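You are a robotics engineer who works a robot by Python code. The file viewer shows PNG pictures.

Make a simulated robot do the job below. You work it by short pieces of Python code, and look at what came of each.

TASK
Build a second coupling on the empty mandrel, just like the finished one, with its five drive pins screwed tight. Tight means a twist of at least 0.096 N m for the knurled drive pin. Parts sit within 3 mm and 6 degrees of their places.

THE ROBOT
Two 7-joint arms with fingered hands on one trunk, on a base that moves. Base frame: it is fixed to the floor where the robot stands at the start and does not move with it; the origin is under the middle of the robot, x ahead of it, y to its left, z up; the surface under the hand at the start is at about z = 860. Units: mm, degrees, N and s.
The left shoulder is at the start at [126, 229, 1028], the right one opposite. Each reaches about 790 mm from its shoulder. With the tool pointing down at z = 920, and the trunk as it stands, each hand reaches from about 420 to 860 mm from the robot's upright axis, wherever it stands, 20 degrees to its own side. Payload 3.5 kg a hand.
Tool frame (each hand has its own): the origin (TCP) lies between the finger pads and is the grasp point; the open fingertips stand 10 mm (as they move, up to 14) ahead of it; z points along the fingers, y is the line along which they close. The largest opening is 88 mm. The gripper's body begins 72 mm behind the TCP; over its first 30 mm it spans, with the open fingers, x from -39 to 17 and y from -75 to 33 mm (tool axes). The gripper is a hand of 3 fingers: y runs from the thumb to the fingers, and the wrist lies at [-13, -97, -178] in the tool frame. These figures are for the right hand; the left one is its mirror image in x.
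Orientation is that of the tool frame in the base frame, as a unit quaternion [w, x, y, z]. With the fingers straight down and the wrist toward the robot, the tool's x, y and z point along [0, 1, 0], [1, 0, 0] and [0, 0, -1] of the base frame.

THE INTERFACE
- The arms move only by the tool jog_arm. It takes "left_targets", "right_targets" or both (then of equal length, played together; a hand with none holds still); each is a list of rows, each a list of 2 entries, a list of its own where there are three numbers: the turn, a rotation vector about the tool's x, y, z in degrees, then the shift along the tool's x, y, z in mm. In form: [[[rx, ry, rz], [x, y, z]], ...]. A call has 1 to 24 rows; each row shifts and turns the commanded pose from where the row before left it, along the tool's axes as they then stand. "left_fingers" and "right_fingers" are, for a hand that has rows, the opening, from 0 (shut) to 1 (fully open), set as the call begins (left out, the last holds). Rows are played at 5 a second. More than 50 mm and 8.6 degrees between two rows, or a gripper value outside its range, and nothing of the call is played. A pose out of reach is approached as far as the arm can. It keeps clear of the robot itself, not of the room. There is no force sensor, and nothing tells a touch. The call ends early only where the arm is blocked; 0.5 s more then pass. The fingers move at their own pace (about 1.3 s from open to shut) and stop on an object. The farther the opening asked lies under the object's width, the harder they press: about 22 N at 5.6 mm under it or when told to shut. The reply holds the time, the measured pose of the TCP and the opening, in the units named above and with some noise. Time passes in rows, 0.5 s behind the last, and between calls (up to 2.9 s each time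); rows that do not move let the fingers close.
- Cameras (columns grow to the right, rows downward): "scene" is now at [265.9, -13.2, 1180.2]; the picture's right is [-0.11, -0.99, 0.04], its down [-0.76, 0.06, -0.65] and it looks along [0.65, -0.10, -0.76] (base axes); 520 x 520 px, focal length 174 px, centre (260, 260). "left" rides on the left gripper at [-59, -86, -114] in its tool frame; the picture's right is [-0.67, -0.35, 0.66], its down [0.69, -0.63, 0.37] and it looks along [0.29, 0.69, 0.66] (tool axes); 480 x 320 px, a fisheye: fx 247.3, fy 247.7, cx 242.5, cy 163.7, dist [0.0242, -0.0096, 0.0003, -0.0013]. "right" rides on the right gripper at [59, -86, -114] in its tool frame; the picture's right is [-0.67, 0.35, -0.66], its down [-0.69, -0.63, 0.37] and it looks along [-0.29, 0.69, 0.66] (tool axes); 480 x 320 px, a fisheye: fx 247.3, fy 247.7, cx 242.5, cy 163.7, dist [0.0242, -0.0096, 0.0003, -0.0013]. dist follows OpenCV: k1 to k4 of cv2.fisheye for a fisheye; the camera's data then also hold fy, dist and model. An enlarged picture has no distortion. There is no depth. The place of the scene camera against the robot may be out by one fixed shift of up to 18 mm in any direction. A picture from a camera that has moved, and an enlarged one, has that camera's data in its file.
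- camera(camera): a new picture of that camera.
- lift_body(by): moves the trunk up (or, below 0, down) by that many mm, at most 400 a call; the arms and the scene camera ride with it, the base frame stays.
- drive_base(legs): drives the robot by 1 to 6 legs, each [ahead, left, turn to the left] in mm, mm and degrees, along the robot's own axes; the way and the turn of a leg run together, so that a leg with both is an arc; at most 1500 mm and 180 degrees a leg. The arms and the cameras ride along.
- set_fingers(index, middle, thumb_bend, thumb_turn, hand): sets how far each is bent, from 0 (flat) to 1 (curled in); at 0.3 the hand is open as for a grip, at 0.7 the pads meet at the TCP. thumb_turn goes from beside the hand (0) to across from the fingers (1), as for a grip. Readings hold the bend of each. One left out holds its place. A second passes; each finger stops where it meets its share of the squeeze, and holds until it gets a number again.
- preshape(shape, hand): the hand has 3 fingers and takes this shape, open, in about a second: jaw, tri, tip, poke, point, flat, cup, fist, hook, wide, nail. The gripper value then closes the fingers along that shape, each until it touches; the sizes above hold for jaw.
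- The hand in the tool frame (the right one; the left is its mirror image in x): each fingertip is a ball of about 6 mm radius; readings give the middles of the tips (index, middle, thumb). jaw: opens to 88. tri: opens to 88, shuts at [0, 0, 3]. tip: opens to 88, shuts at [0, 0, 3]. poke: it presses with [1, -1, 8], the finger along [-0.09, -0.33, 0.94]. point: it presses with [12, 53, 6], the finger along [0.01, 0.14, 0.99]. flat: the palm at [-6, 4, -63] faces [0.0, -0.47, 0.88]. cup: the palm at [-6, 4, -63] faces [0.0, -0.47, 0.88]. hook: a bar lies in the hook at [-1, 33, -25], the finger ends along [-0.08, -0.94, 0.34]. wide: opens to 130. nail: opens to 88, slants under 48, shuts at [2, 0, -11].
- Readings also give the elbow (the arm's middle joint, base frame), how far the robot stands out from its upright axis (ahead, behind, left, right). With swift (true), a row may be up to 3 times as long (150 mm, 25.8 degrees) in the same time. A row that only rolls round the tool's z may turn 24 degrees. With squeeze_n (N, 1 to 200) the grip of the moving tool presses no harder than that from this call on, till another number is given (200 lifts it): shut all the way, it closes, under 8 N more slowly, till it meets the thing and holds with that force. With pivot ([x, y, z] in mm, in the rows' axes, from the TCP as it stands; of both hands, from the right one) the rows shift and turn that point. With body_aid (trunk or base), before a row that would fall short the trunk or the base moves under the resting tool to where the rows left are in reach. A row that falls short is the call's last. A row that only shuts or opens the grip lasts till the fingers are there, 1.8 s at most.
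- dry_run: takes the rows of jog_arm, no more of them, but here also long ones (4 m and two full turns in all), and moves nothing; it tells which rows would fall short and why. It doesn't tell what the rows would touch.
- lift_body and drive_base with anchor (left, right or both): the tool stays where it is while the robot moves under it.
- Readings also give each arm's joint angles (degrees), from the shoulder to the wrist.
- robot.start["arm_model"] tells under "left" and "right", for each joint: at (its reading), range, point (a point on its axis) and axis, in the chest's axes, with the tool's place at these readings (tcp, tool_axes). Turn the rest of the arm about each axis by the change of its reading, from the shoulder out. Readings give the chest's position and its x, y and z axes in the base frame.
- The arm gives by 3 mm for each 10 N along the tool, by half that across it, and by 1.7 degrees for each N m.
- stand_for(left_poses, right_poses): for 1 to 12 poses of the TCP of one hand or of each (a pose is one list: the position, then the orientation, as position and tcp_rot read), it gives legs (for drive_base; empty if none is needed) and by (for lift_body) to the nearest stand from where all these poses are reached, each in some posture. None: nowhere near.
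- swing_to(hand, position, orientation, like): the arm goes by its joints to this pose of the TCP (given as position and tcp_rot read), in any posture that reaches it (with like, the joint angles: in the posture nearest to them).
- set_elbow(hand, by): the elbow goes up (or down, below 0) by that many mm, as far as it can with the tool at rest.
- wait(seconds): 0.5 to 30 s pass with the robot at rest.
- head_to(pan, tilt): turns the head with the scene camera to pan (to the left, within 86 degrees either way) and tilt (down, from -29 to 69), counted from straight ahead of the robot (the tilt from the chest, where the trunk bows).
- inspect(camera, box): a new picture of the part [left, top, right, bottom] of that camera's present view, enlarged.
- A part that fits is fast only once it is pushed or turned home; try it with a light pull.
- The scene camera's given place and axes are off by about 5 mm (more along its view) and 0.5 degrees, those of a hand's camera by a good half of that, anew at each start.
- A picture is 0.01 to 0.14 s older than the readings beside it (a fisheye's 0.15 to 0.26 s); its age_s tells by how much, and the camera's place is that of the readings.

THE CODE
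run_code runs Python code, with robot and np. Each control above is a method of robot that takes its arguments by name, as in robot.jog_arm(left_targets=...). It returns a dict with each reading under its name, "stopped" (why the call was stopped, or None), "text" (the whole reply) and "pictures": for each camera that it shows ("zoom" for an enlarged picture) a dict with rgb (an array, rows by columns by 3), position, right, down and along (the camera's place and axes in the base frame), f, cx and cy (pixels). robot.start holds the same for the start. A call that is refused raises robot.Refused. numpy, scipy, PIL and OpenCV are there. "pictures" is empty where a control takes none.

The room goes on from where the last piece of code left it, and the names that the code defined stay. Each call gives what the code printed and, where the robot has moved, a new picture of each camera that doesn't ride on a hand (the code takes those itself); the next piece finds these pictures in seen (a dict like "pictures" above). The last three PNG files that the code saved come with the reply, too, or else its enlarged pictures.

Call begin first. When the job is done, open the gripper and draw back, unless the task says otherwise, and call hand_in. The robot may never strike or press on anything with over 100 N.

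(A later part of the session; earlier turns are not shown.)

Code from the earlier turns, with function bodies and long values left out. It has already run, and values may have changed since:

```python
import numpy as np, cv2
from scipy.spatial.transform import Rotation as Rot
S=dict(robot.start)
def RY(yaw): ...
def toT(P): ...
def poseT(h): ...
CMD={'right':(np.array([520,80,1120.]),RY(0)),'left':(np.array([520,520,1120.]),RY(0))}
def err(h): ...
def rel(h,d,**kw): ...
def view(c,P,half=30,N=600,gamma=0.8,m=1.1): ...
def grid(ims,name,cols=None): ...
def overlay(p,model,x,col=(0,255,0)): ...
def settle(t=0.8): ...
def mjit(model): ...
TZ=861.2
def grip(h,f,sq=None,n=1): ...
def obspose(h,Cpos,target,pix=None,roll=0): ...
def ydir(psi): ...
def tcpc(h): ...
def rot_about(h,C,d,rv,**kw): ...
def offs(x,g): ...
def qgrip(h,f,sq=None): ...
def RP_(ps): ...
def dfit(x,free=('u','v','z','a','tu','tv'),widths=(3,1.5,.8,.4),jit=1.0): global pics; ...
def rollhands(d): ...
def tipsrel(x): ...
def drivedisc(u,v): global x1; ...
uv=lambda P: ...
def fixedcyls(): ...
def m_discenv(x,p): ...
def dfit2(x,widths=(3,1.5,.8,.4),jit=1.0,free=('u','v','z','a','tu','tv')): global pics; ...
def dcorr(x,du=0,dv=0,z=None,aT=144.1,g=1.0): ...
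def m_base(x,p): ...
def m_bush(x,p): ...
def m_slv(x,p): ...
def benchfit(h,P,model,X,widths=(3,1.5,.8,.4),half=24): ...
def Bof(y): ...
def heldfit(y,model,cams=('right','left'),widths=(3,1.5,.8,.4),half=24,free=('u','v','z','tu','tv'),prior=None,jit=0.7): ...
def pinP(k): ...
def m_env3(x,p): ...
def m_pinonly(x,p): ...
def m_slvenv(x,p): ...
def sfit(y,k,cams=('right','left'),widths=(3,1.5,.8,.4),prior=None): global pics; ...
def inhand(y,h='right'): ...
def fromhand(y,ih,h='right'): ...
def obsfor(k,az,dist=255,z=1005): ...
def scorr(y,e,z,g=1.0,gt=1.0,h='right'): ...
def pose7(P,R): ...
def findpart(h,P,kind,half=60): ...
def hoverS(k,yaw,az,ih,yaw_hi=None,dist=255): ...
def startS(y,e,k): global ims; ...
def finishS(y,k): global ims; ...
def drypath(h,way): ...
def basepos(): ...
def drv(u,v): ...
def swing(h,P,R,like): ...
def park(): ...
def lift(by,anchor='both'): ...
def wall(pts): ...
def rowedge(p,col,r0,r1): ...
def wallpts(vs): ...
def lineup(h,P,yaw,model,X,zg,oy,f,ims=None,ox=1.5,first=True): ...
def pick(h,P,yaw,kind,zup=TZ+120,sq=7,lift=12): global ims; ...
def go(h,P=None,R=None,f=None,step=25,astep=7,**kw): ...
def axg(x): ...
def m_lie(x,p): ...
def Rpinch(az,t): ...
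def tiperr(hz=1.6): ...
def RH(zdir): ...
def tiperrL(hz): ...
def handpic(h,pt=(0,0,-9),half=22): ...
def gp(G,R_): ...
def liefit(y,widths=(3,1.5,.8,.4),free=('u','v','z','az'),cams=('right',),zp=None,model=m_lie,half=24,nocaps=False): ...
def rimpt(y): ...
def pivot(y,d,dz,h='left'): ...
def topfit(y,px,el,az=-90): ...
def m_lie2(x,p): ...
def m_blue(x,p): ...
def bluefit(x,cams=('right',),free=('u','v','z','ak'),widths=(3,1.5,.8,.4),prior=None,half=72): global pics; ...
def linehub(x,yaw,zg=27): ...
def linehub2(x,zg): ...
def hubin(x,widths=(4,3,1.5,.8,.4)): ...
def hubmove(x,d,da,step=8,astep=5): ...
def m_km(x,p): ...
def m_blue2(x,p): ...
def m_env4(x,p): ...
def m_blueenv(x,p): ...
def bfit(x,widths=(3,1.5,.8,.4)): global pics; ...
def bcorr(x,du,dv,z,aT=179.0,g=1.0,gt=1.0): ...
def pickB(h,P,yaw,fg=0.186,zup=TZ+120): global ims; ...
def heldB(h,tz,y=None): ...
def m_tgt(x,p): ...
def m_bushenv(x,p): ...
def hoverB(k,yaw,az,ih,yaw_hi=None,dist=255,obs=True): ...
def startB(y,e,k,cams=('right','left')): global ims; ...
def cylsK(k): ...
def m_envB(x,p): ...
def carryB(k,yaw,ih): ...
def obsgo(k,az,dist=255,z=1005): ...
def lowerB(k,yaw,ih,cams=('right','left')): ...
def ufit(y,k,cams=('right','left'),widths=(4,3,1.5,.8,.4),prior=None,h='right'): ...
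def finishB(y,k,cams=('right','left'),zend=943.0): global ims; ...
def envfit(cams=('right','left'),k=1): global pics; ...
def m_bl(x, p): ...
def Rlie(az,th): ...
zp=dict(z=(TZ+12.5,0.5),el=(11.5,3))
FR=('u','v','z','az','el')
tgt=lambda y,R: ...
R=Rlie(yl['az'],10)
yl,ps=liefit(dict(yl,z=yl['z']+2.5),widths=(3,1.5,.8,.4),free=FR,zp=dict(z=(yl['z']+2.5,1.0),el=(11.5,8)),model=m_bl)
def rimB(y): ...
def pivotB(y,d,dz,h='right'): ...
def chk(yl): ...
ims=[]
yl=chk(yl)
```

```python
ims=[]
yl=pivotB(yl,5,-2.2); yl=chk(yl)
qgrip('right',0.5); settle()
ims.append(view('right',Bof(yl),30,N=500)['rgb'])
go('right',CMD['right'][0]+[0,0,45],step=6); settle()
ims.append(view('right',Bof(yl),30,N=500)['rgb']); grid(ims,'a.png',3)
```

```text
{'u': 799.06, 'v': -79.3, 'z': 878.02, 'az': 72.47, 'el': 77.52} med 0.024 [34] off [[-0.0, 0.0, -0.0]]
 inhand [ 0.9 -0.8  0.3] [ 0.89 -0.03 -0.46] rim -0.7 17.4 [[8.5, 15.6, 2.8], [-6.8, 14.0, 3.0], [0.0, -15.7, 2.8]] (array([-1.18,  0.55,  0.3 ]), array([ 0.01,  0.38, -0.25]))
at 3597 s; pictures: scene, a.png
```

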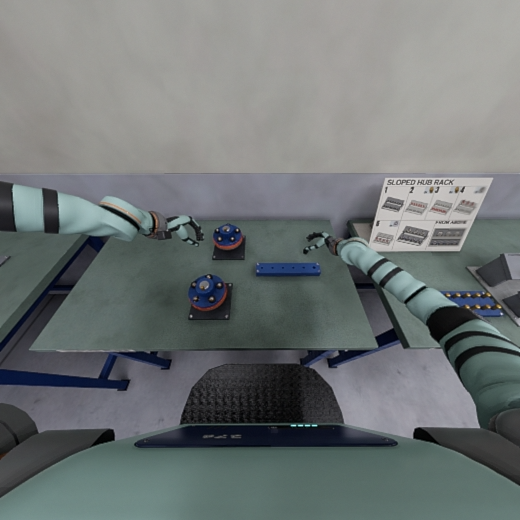

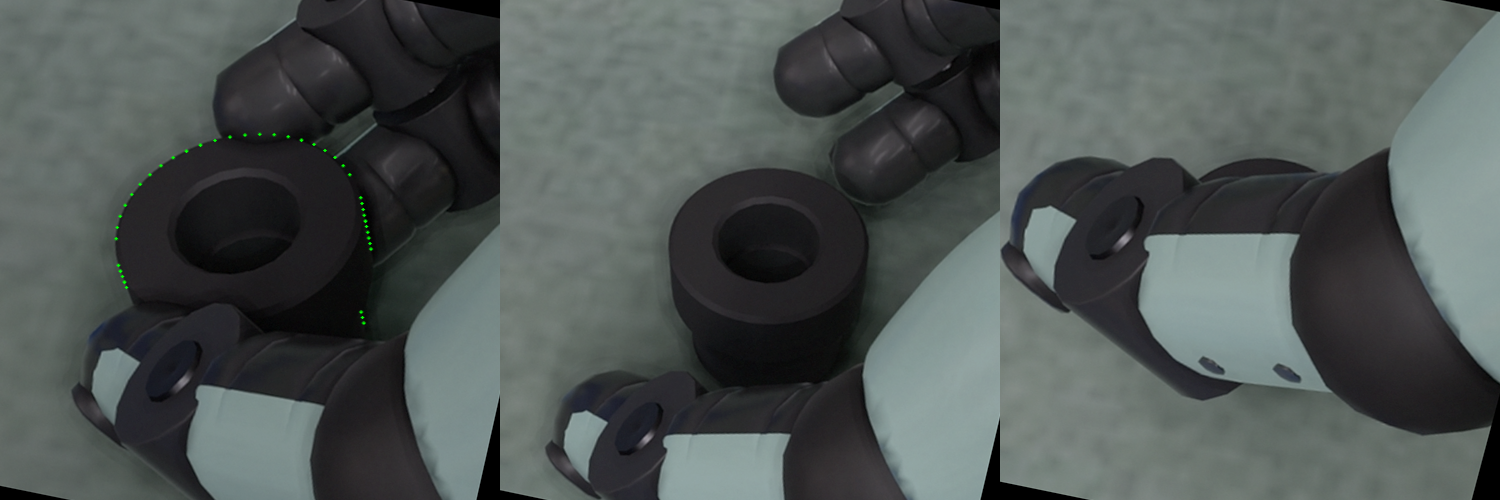

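```python
go('right',[790,-85,985],RY(15),f=0.45,step=15)
print(drypath('right',[(np.array([798,-82,880.]),RY(15)),(np.array([798,-82,930.]),RY(15)),(np.array([600,100,930.]),RY(40)),(np.array([600,100,1040.]),RY(40)),(pinP(2)*[1,1,0]+[0,0,1040],RY(52)),(pinP(2)*[1,1,0]+[0,0,960],RY(52))]))
P,R=obsfor(2,100,255,1005); print(P,drypath('left',[(P+[0,50,100],R),(P,R)]))
ZGB=19.3
ih=pickB('right',[798,-83],15)
```

```text
(15, 'every row is in reach')
[569.97 453.02 960.4 ] (6, 'every row is in reach')
found (np.float64(4.035329953725444), array([800.97, -80.27, 873.7 ]), np.float64(545.0111999999999))
bench [798.57 -81.1  860.73] [67] 0.062
bench [799.55 -81.37 860.49] [60] 0.062
 e [ 1.25 -0.41 -7.78]
bench [799.01 -81.06 861.  ] [70] 0.046
 e [ 0.5   0.14 -1.27]
bench [799.23 -80.47 861.39] [70] 0.037
 e [ 0.12 -0.18 -0.58]
grip right 0.186 w 19.0 [[7.9, 15.3, 2.8], [-7.4, 14.3, 3.2], [0.0, -14.3, 1.8]] 
{'u': 799.37, 'v': -83.41, 'z': 866.55, 'tu': -0.89, 'tv': 1.28} med 0.044 [43] off [[-0.0, -0.0, -0.0]]
inhand [-0.9  1.3 20.1] [ 0.03 -0.01 -1.  ] 18.4 [[7.6, 15.3, 3.0], [-8.6, 15.8, 3.2], [-0.5, -14.8, 2.6]]
at 3613 s; pictures: scene, a.png
```

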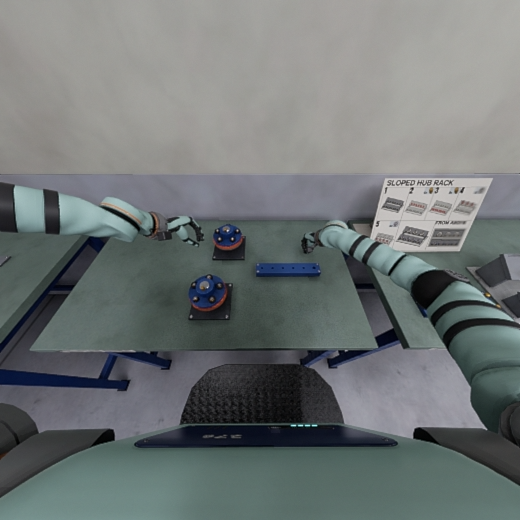

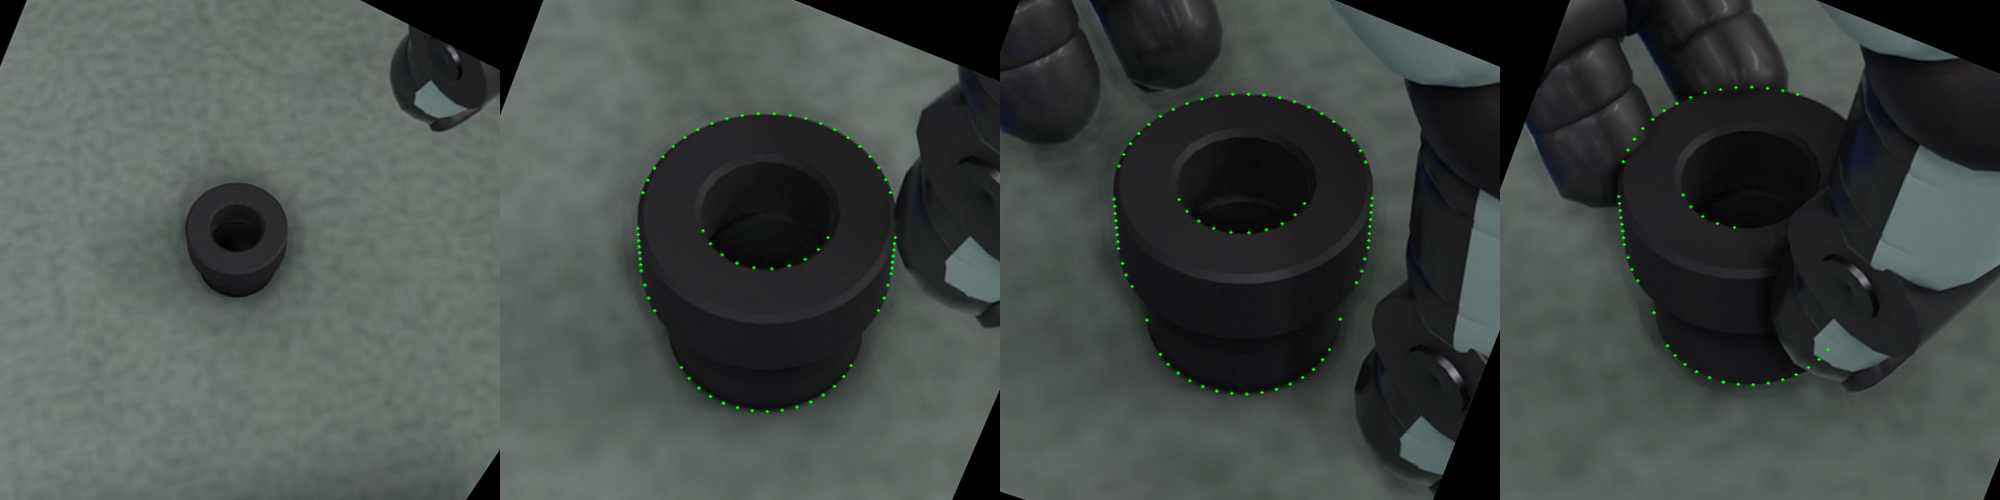

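```python
P,R=obsfor(2,100,255,1005); go('left',P+[0,70,110],R,step=20); print(S['left_joint angles'],err('left'))
go('right',CMD['right'][0]*[1,1,0]+[0,0,925],step=8); print(S['right_gripper_width'],S['right_fingertips'])
go('right',[630,70,925],RY(35),step=12,astep=4); print(S['right_gripper_width'],S['right_fingertips'])
go('right',[590,140,890],RY(45),step=10,astep=4); settle()
ims=[]; ih=heldB('right',ih[0][2])
```

```text
[82.3, 91.8, -121.3, 79.4, -16.5, 96.3, 22.3] (array([0.86, 1.03, 0.4 ]), array([-0.19, -0.03, -0.31]))
19.4 [[6.6, 15.0, 2.9], [-7.1, 15.4, 3.1], [0.2, -15.4, 2.9]]
19.5 [[6.6, 15.0, 2.9], [-8.0, 15.7, 3.1], [0.2, -15.4, 2.9]]
{'u': 593.03, 'v': 142.02, 'z': 869.26, 'tu': 0.48, 'tv': -0.18} med 0.054 [48] off [[-0.0, 0.0, -0.0]]
inhand [-0.4  1.3 20.4] [-0.01  0.   -1.  ] 18.7 [[6.6, 15.0, 2.9], [-7.2, 14.6, 3.8], [0.2, -15.4, 2.9]]
at 3629 s; pictures: scene, a.png
```

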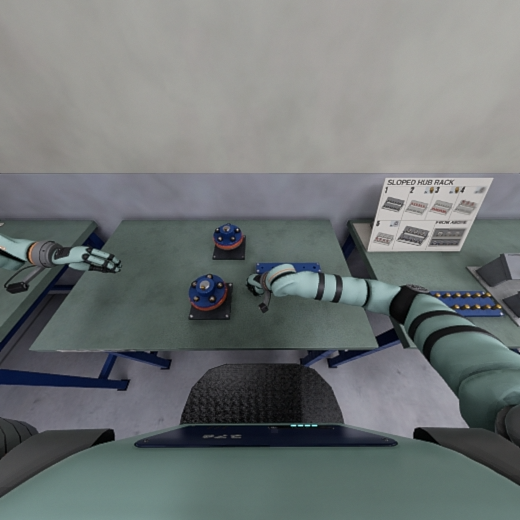

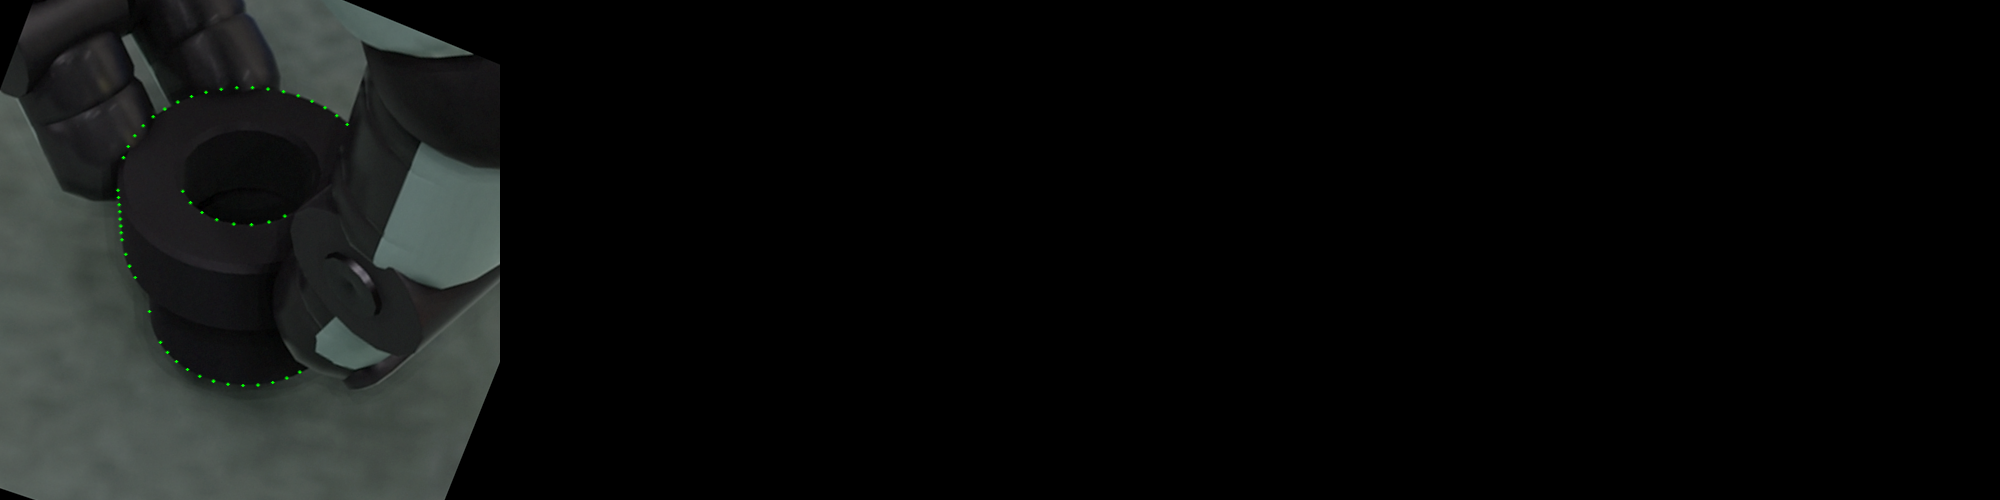

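```python
P,R=obsfor(2,104,255,1005); print(drypath('left',[(P+[0,10,20],R),(P,R)]),toT(S['left_elbow']))
go('left',P+[0,10,20],R,step=12); go('left',P,R,step=8); print(S['left_joint angles'],err('left'),toT(S['left_elbow']))
carryB(2,52,ih); settle()
x=envfit(k=2)
```

```text
(3, 'every row is in reach') [ 334.59  641.92 1331.3 ]
[69.9, 82.6, -120.1, 87.1, 1.5, 74.8, 15.0] (array([ 0.08, -0.54, -0.4 ]), array([ 0.28,  0.11, -0.45])) [ 366.42  629.16 1286.9 ]
19.1 [[7.7, 14.9, 2.3], [-8.3, 14.9, 2.8], [0.1, -14.7, 2.1]]
19.1 [[8.0, 15.3, 3.2], [-9.0, 14.9, 2.8], [-0.4, -14.2, 2.6]]
{} med 0.118 [151, 95] off [[-1.9, 1.2, 1.5], [1.5, 3.5, 0.8]]
at 3645 s; pictures: scene, a.png
```

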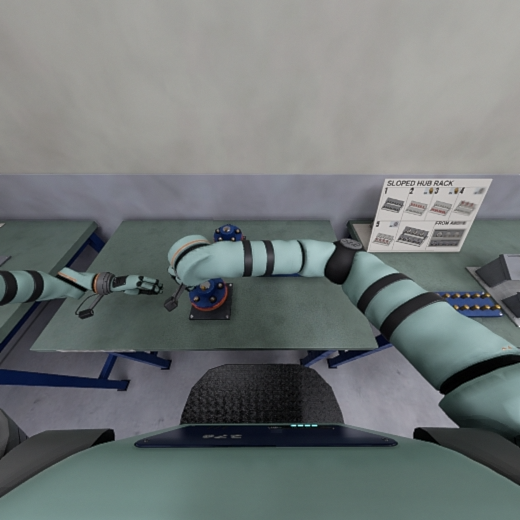

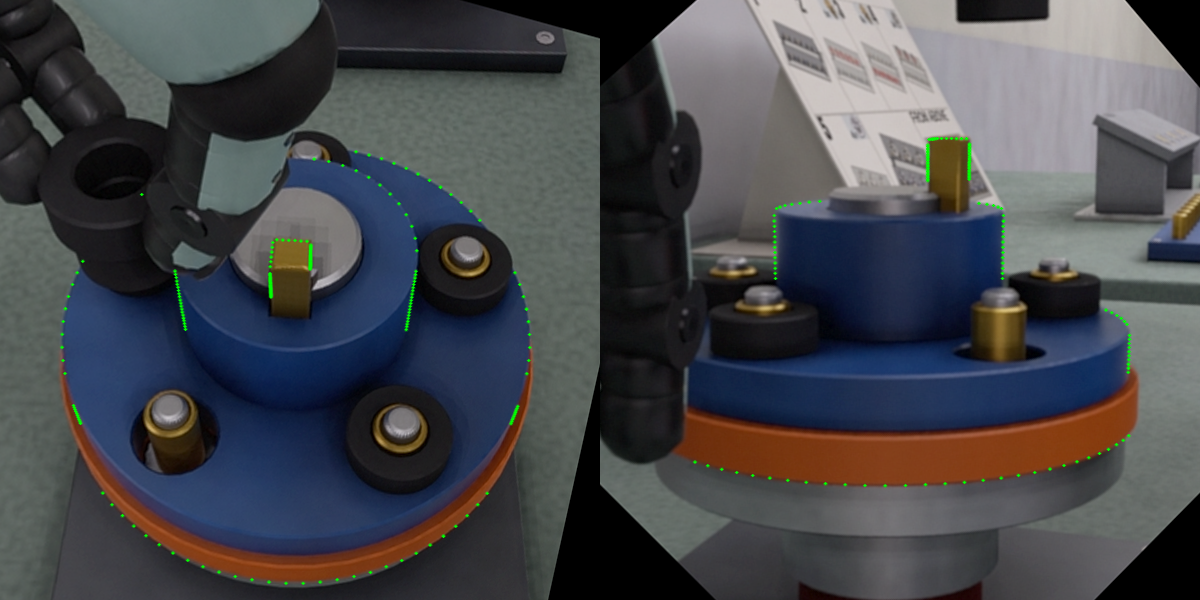

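```python
ih2=(ih[0]+CMD['right'][1].T@(-offs(x,'right')*[0.6,0.6,0]),ih[1])
y,e=lowerB(2,52,ih2)
```

```text
{'u': 535.14, 'v': 326.99, 'z': 969.57, 'tu': 0.0, 'tv': -0.33, 'pu': 536.68, 'pv': 327.62} med 0.071 [89, 73, 80, 46] off [[-0.3, 1.3, 1.0], [1.8, 2.8, 0.5]]
  to pin [1.53 0.64] gap 9.27 inhand [ 0.2 -0.1 19.1] 18.4
{'u': 535.16, 'v': 326.93, 'z': 969.53, 'tu': -0.07, 'tv': -0.34, 'pu': 536.67, 'pv': 327.6} med 0.067 [76, 82, 80, 49] off [[-0.3, 1.3, 1.0], [1.8, 2.9, 0.6]]
  to pin [1.51 0.67] gap 9.23 inhand [ 0.2 -0.2 19.2] 18.4
at 3649 s; pictures: scene, a.png, b.png
```

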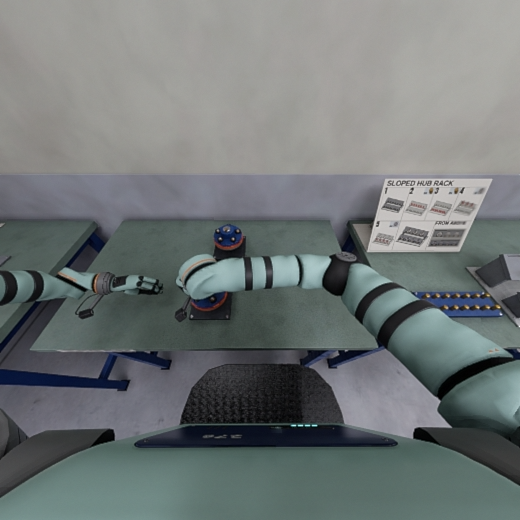

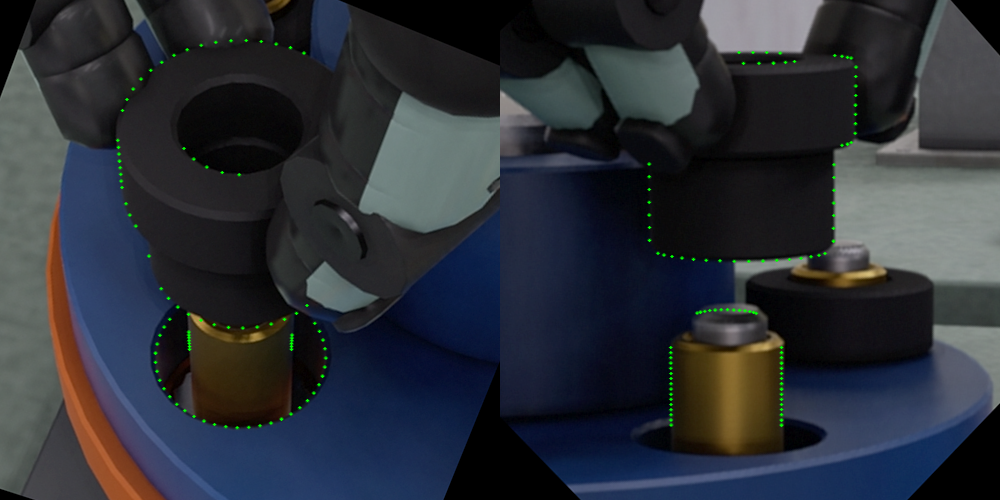

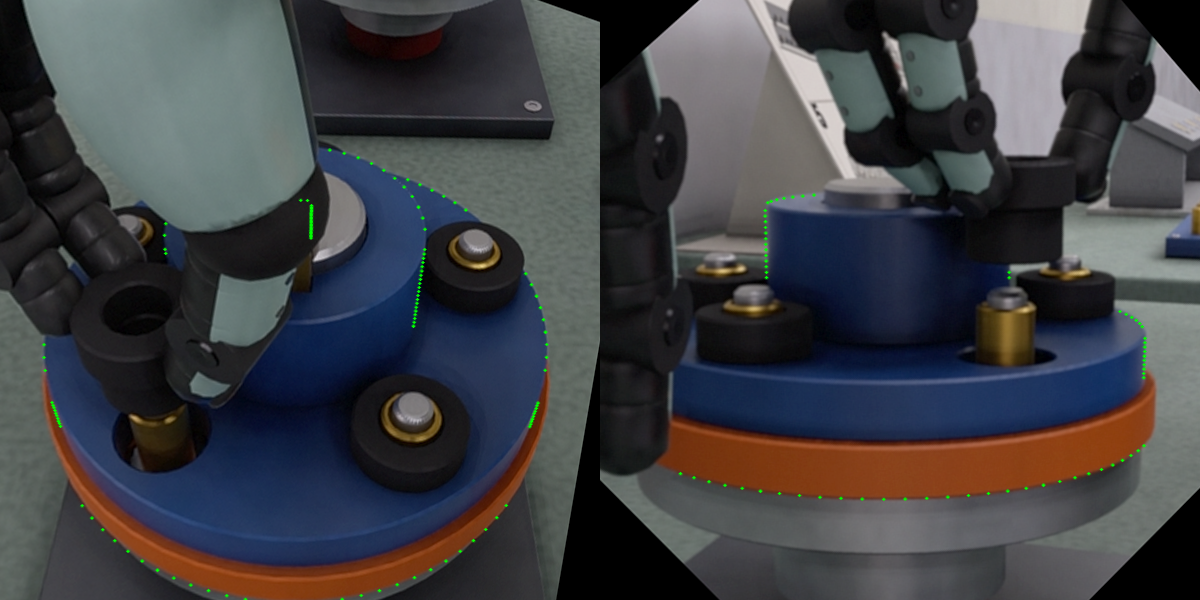

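```python
y,e=startB(y,e,2)
```

```text
{'u': 536.87, 'v': 328.37, 'z': 964.92, 'tu': -0.08, 'tv': 0.86, 'pu': 536.66, 'pv': 327.8} med 0.061 [57, 75, 72, 44] off [[0.1, -0.4, -0.0], [1.8, 2.6, 0.4]]
  to pin [-0.2  -0.57] gap 4.62 inhand [ 0.4 -0.4 18.9] 19.0
{'u': 536.18, 'v': 327.97, 'z': 956.61, 'tu': 0.81, 'tv': 0.32, 'pu': 536.41, 'pv': 327.72} med 0.072 [51, 82, 56, 46] off [[0.8, -0.3, 0.2], [1.8, 2.1, 0.3]]
  to pin [ 0.23 -0.25] gap -3.69 inhand [ 0.8 -0.3 18.8] 19.6
at 3653 s; pictures: scene, a.png
```

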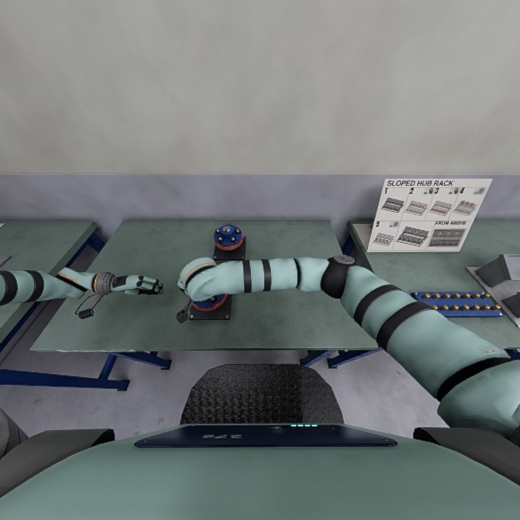

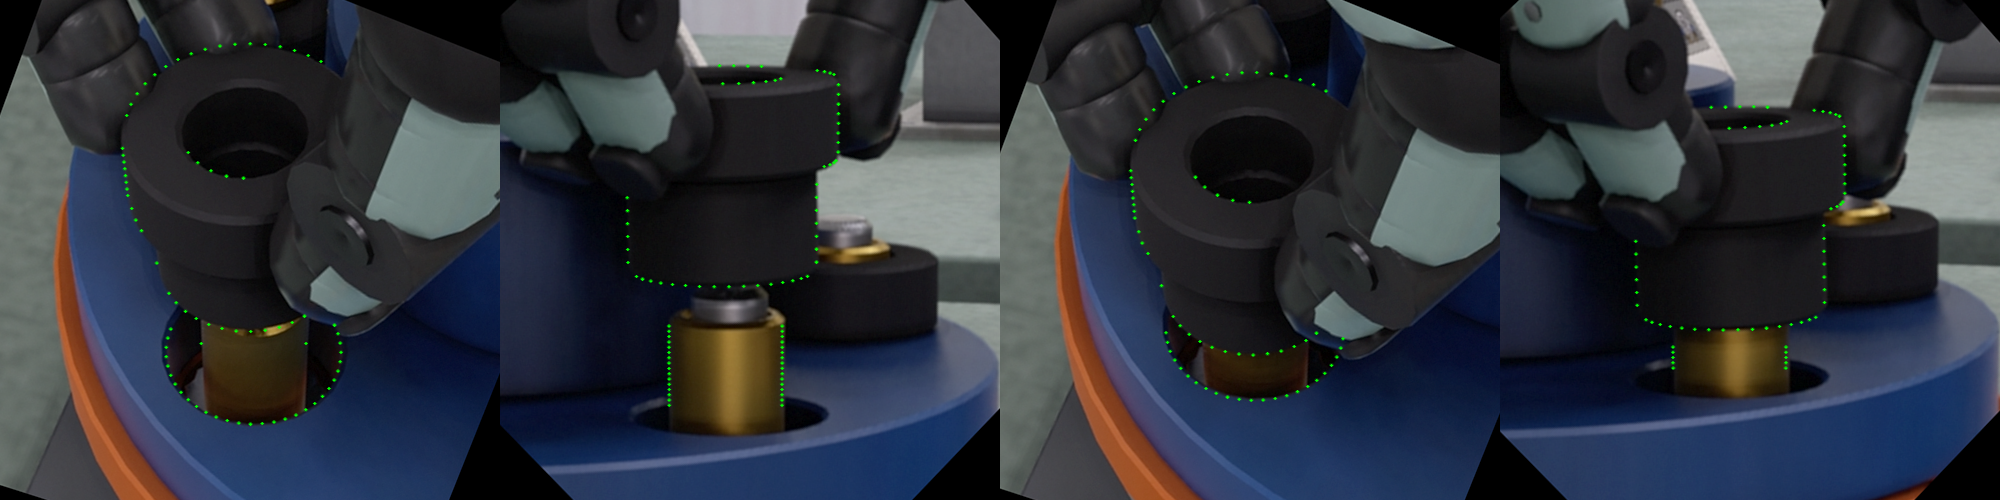

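```python
ims=[]; y=finishB(y,2,zend=942.5)
```

```text
{'u': 536.1, 'v': 327.5, 'z': 947.49, 'tu': 1.01, 'tv': 0.23, 'pu': 536.55, 'pv': 327.78} med 0.064 [25, 87, 28, 75] off [[-0.9, 0.6, 1.6], [1.8, 3.1, 0.6]]
  to pin [0.45 0.28] gap -12.81 inhand [ 1.   0.  17.7] 16.6
-8.900000000000091 -9.118511328558384
at 3662 s; pictures: scene, a.png
```

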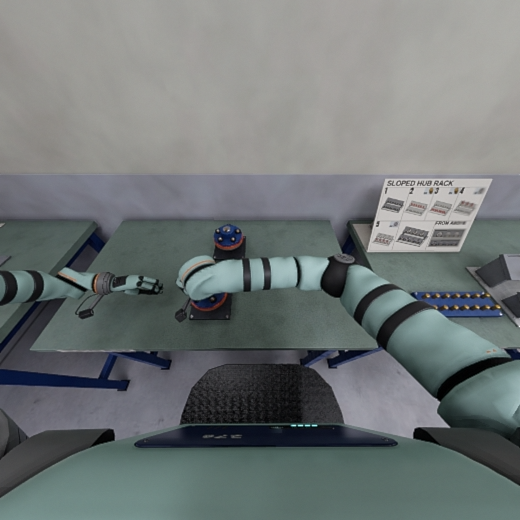

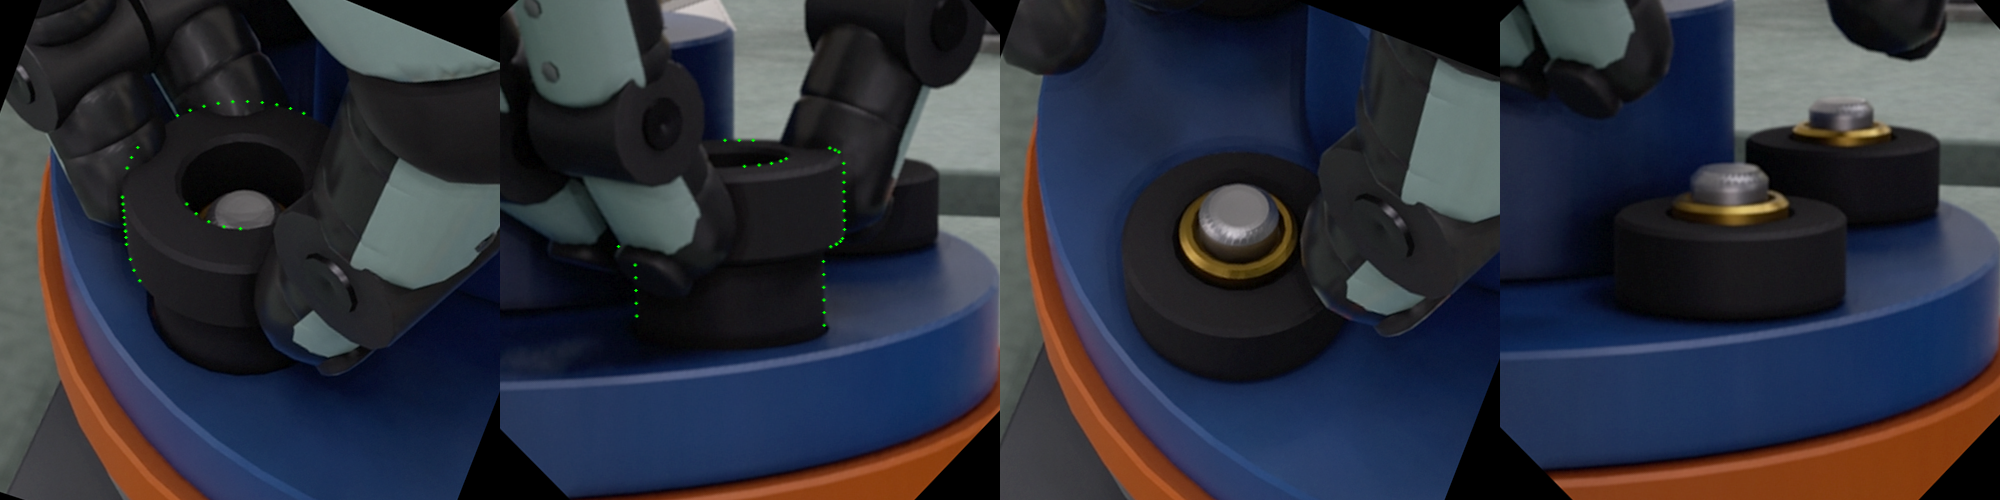

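```python
go('right',CMD['right'][0]*[1,1,0]+[0,0,1060],step=12)
go('right',[640,60,1080],RY(25),step=20)
go('left',CMD['left'][0]+[30,20,110],step=15)
drv(185,290); print(basepos(),S['stopped'],poseT('left')[0],S['left_joint angles'])
CB=np.array([571,300.9,0]); CS=np.array([831.6,260.6,0])
OB=[obspose('left',C+290*ydir(120)+[0,0,985],C+[0,0,935])[:2] for C in(CB,CS)]
print([o[0].round() for o in OB]); print(drypath('left',[(OB[1][0]+[0,30,60],OB[1][1]),OB[1],OB[0]]))
```

```text
drive None [278.8 193.5 -22.9] [182.03 286.42   0.  ]
(array([ 2.08, -2.5 , -0.2 ]), array([ 0.03,  0.07, -0.54])) (array([ 2.76, -4.65, -0.03]), array([-0.11,  0.04, -0.46]))
[182.06 286.1    0.  ] None [ 584.15  638.67 1070.2 ] [83.6, 92.2, -118.1, 88.9, -9.0, 79.9, 31.7]
[array([542., 460., 940.]), array([803., 420., 940.])]
(10, 'every row is in reach')
at 3676 s; pictures: scene
```

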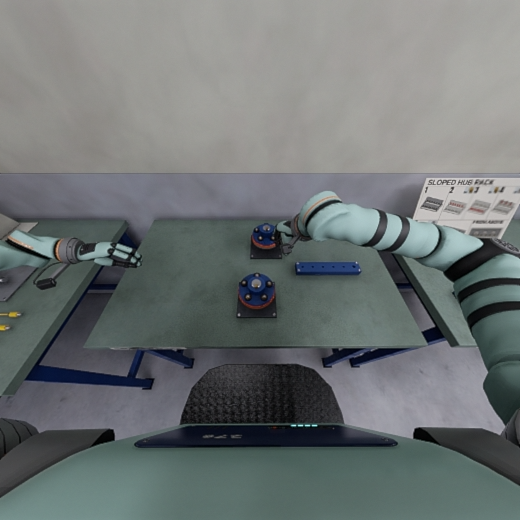

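```python
side=[]
for C,(P,R) in list(zip((CB,CS),OB))[::-1]:
    go('left',P,R,step=18); settle(); side.insert(0,view('left',C+[0,0,932],78,N=900))
go('left',CMD['left'][0]+[0,60,110],step=15)
grid([p['rgb'] for p in side],'a.png',2)
top=[]
for C in(CB,CS):
    go('right',C+[-40,-100,1070],RY(15),f=0.6,step=18); settle(); top.append(view('right',C+[0,0,955],78,N=800))
grid([p['rgb'] for p in top],'b.png',2)
```

```text
at 3703 s; pictures: scene, a.png, b.png
```

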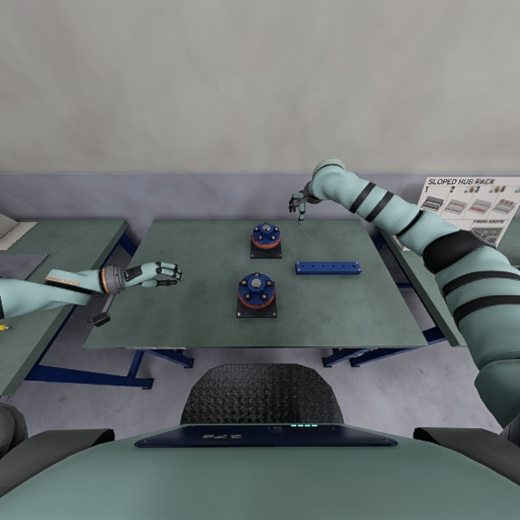

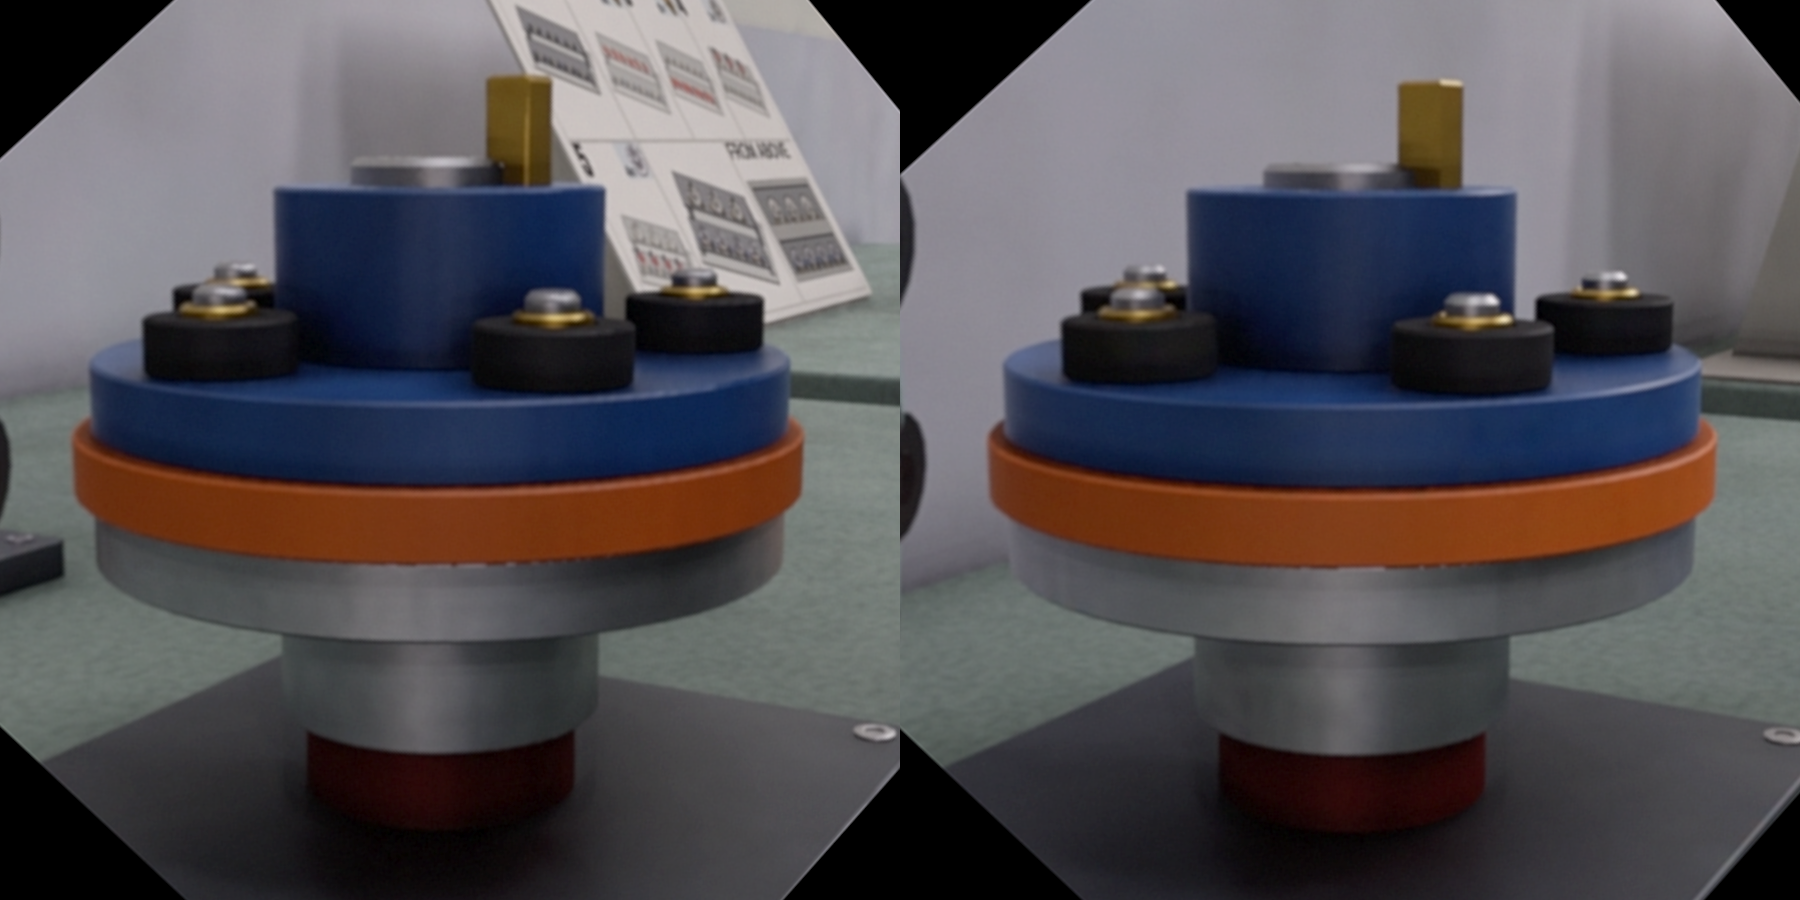

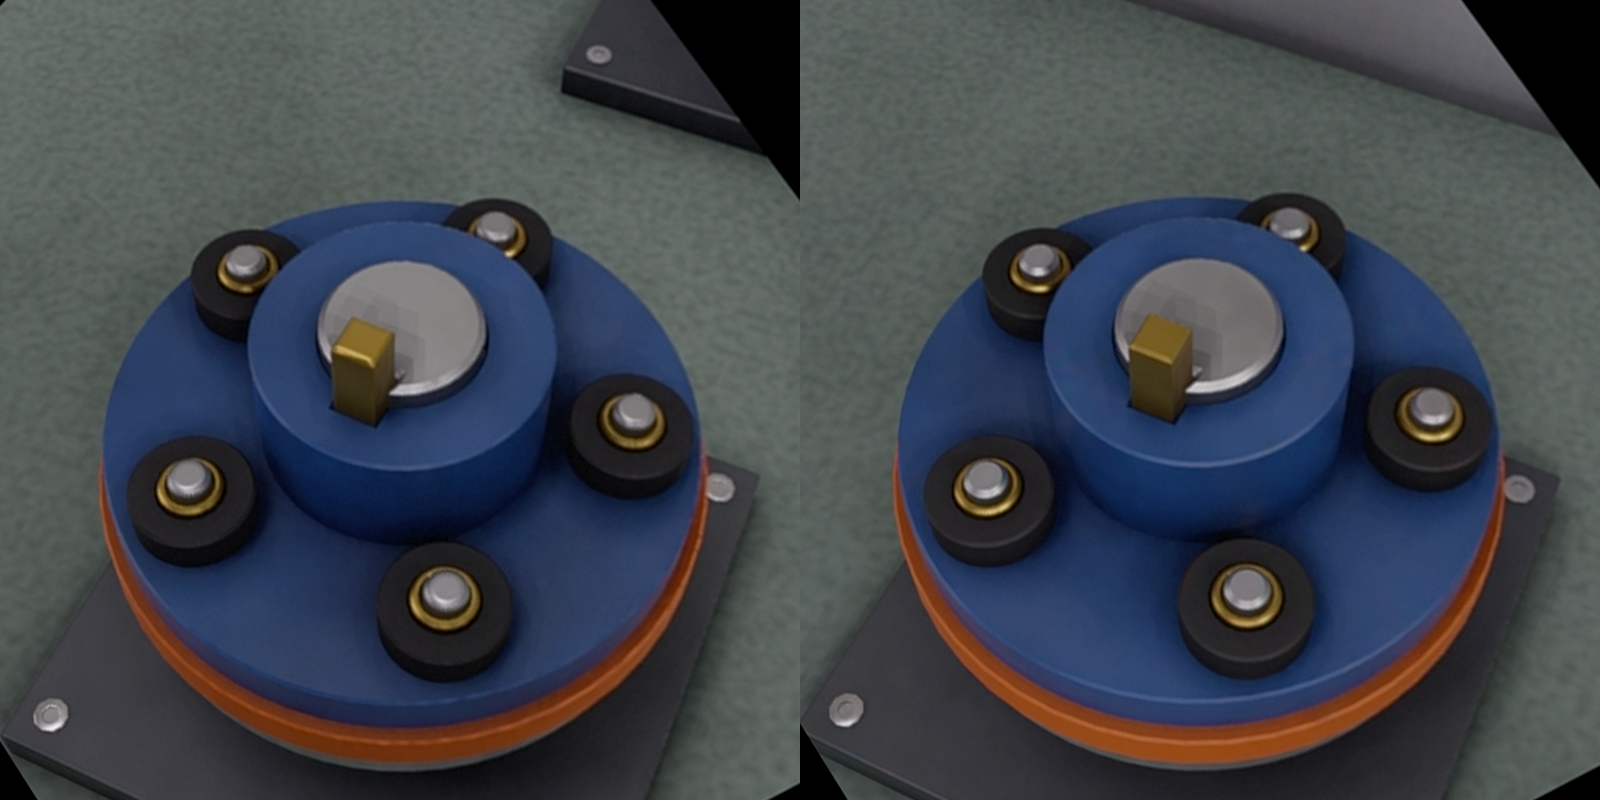

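```python
go('right',[640,60,1090],RY(15),f=1.0,step=20)
go('left',CMD['left'][0]*[1,1,0]+[0,20,1090],f=1.0,step=15)
drv(20,290); settle()
print(basepos(),S['stopped'],poseT('left')[0].round(),poseT('right')[0].round(),S['left_gripper_width'],S['right_gripper_width'])
r=robot.inspect(camera='scene',box=[130,150,400,340]); grid([r['pictures']['zoom']['rgb']],'a.png',1)
```

```text
drive None [133.5 257.7 -22.9] [ 23.21 289.3    0.  ]
(array([-3.22,  1.89, -1.6 ]), array([-0.17, -0.04,  0.14])) (array([-3.11,  0.96, -1.  ]), array([-0.1 , -0.21, -0.31]))
[ 23.43 289.28   0.  ] None [ 381.  545. 1089.] [ 477.   65. 1090.] 81.8 88.0
at 3715 s; pictures: scene, a.png
```

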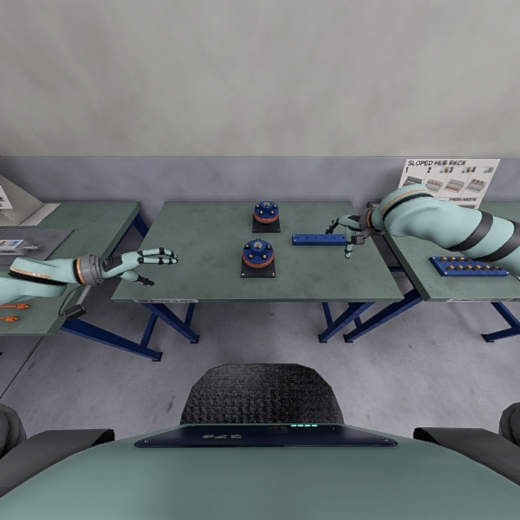

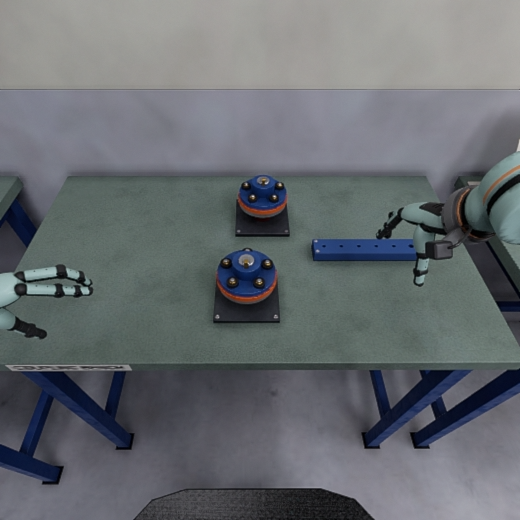

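Request:
hand_in()

```text
Handed in.
```

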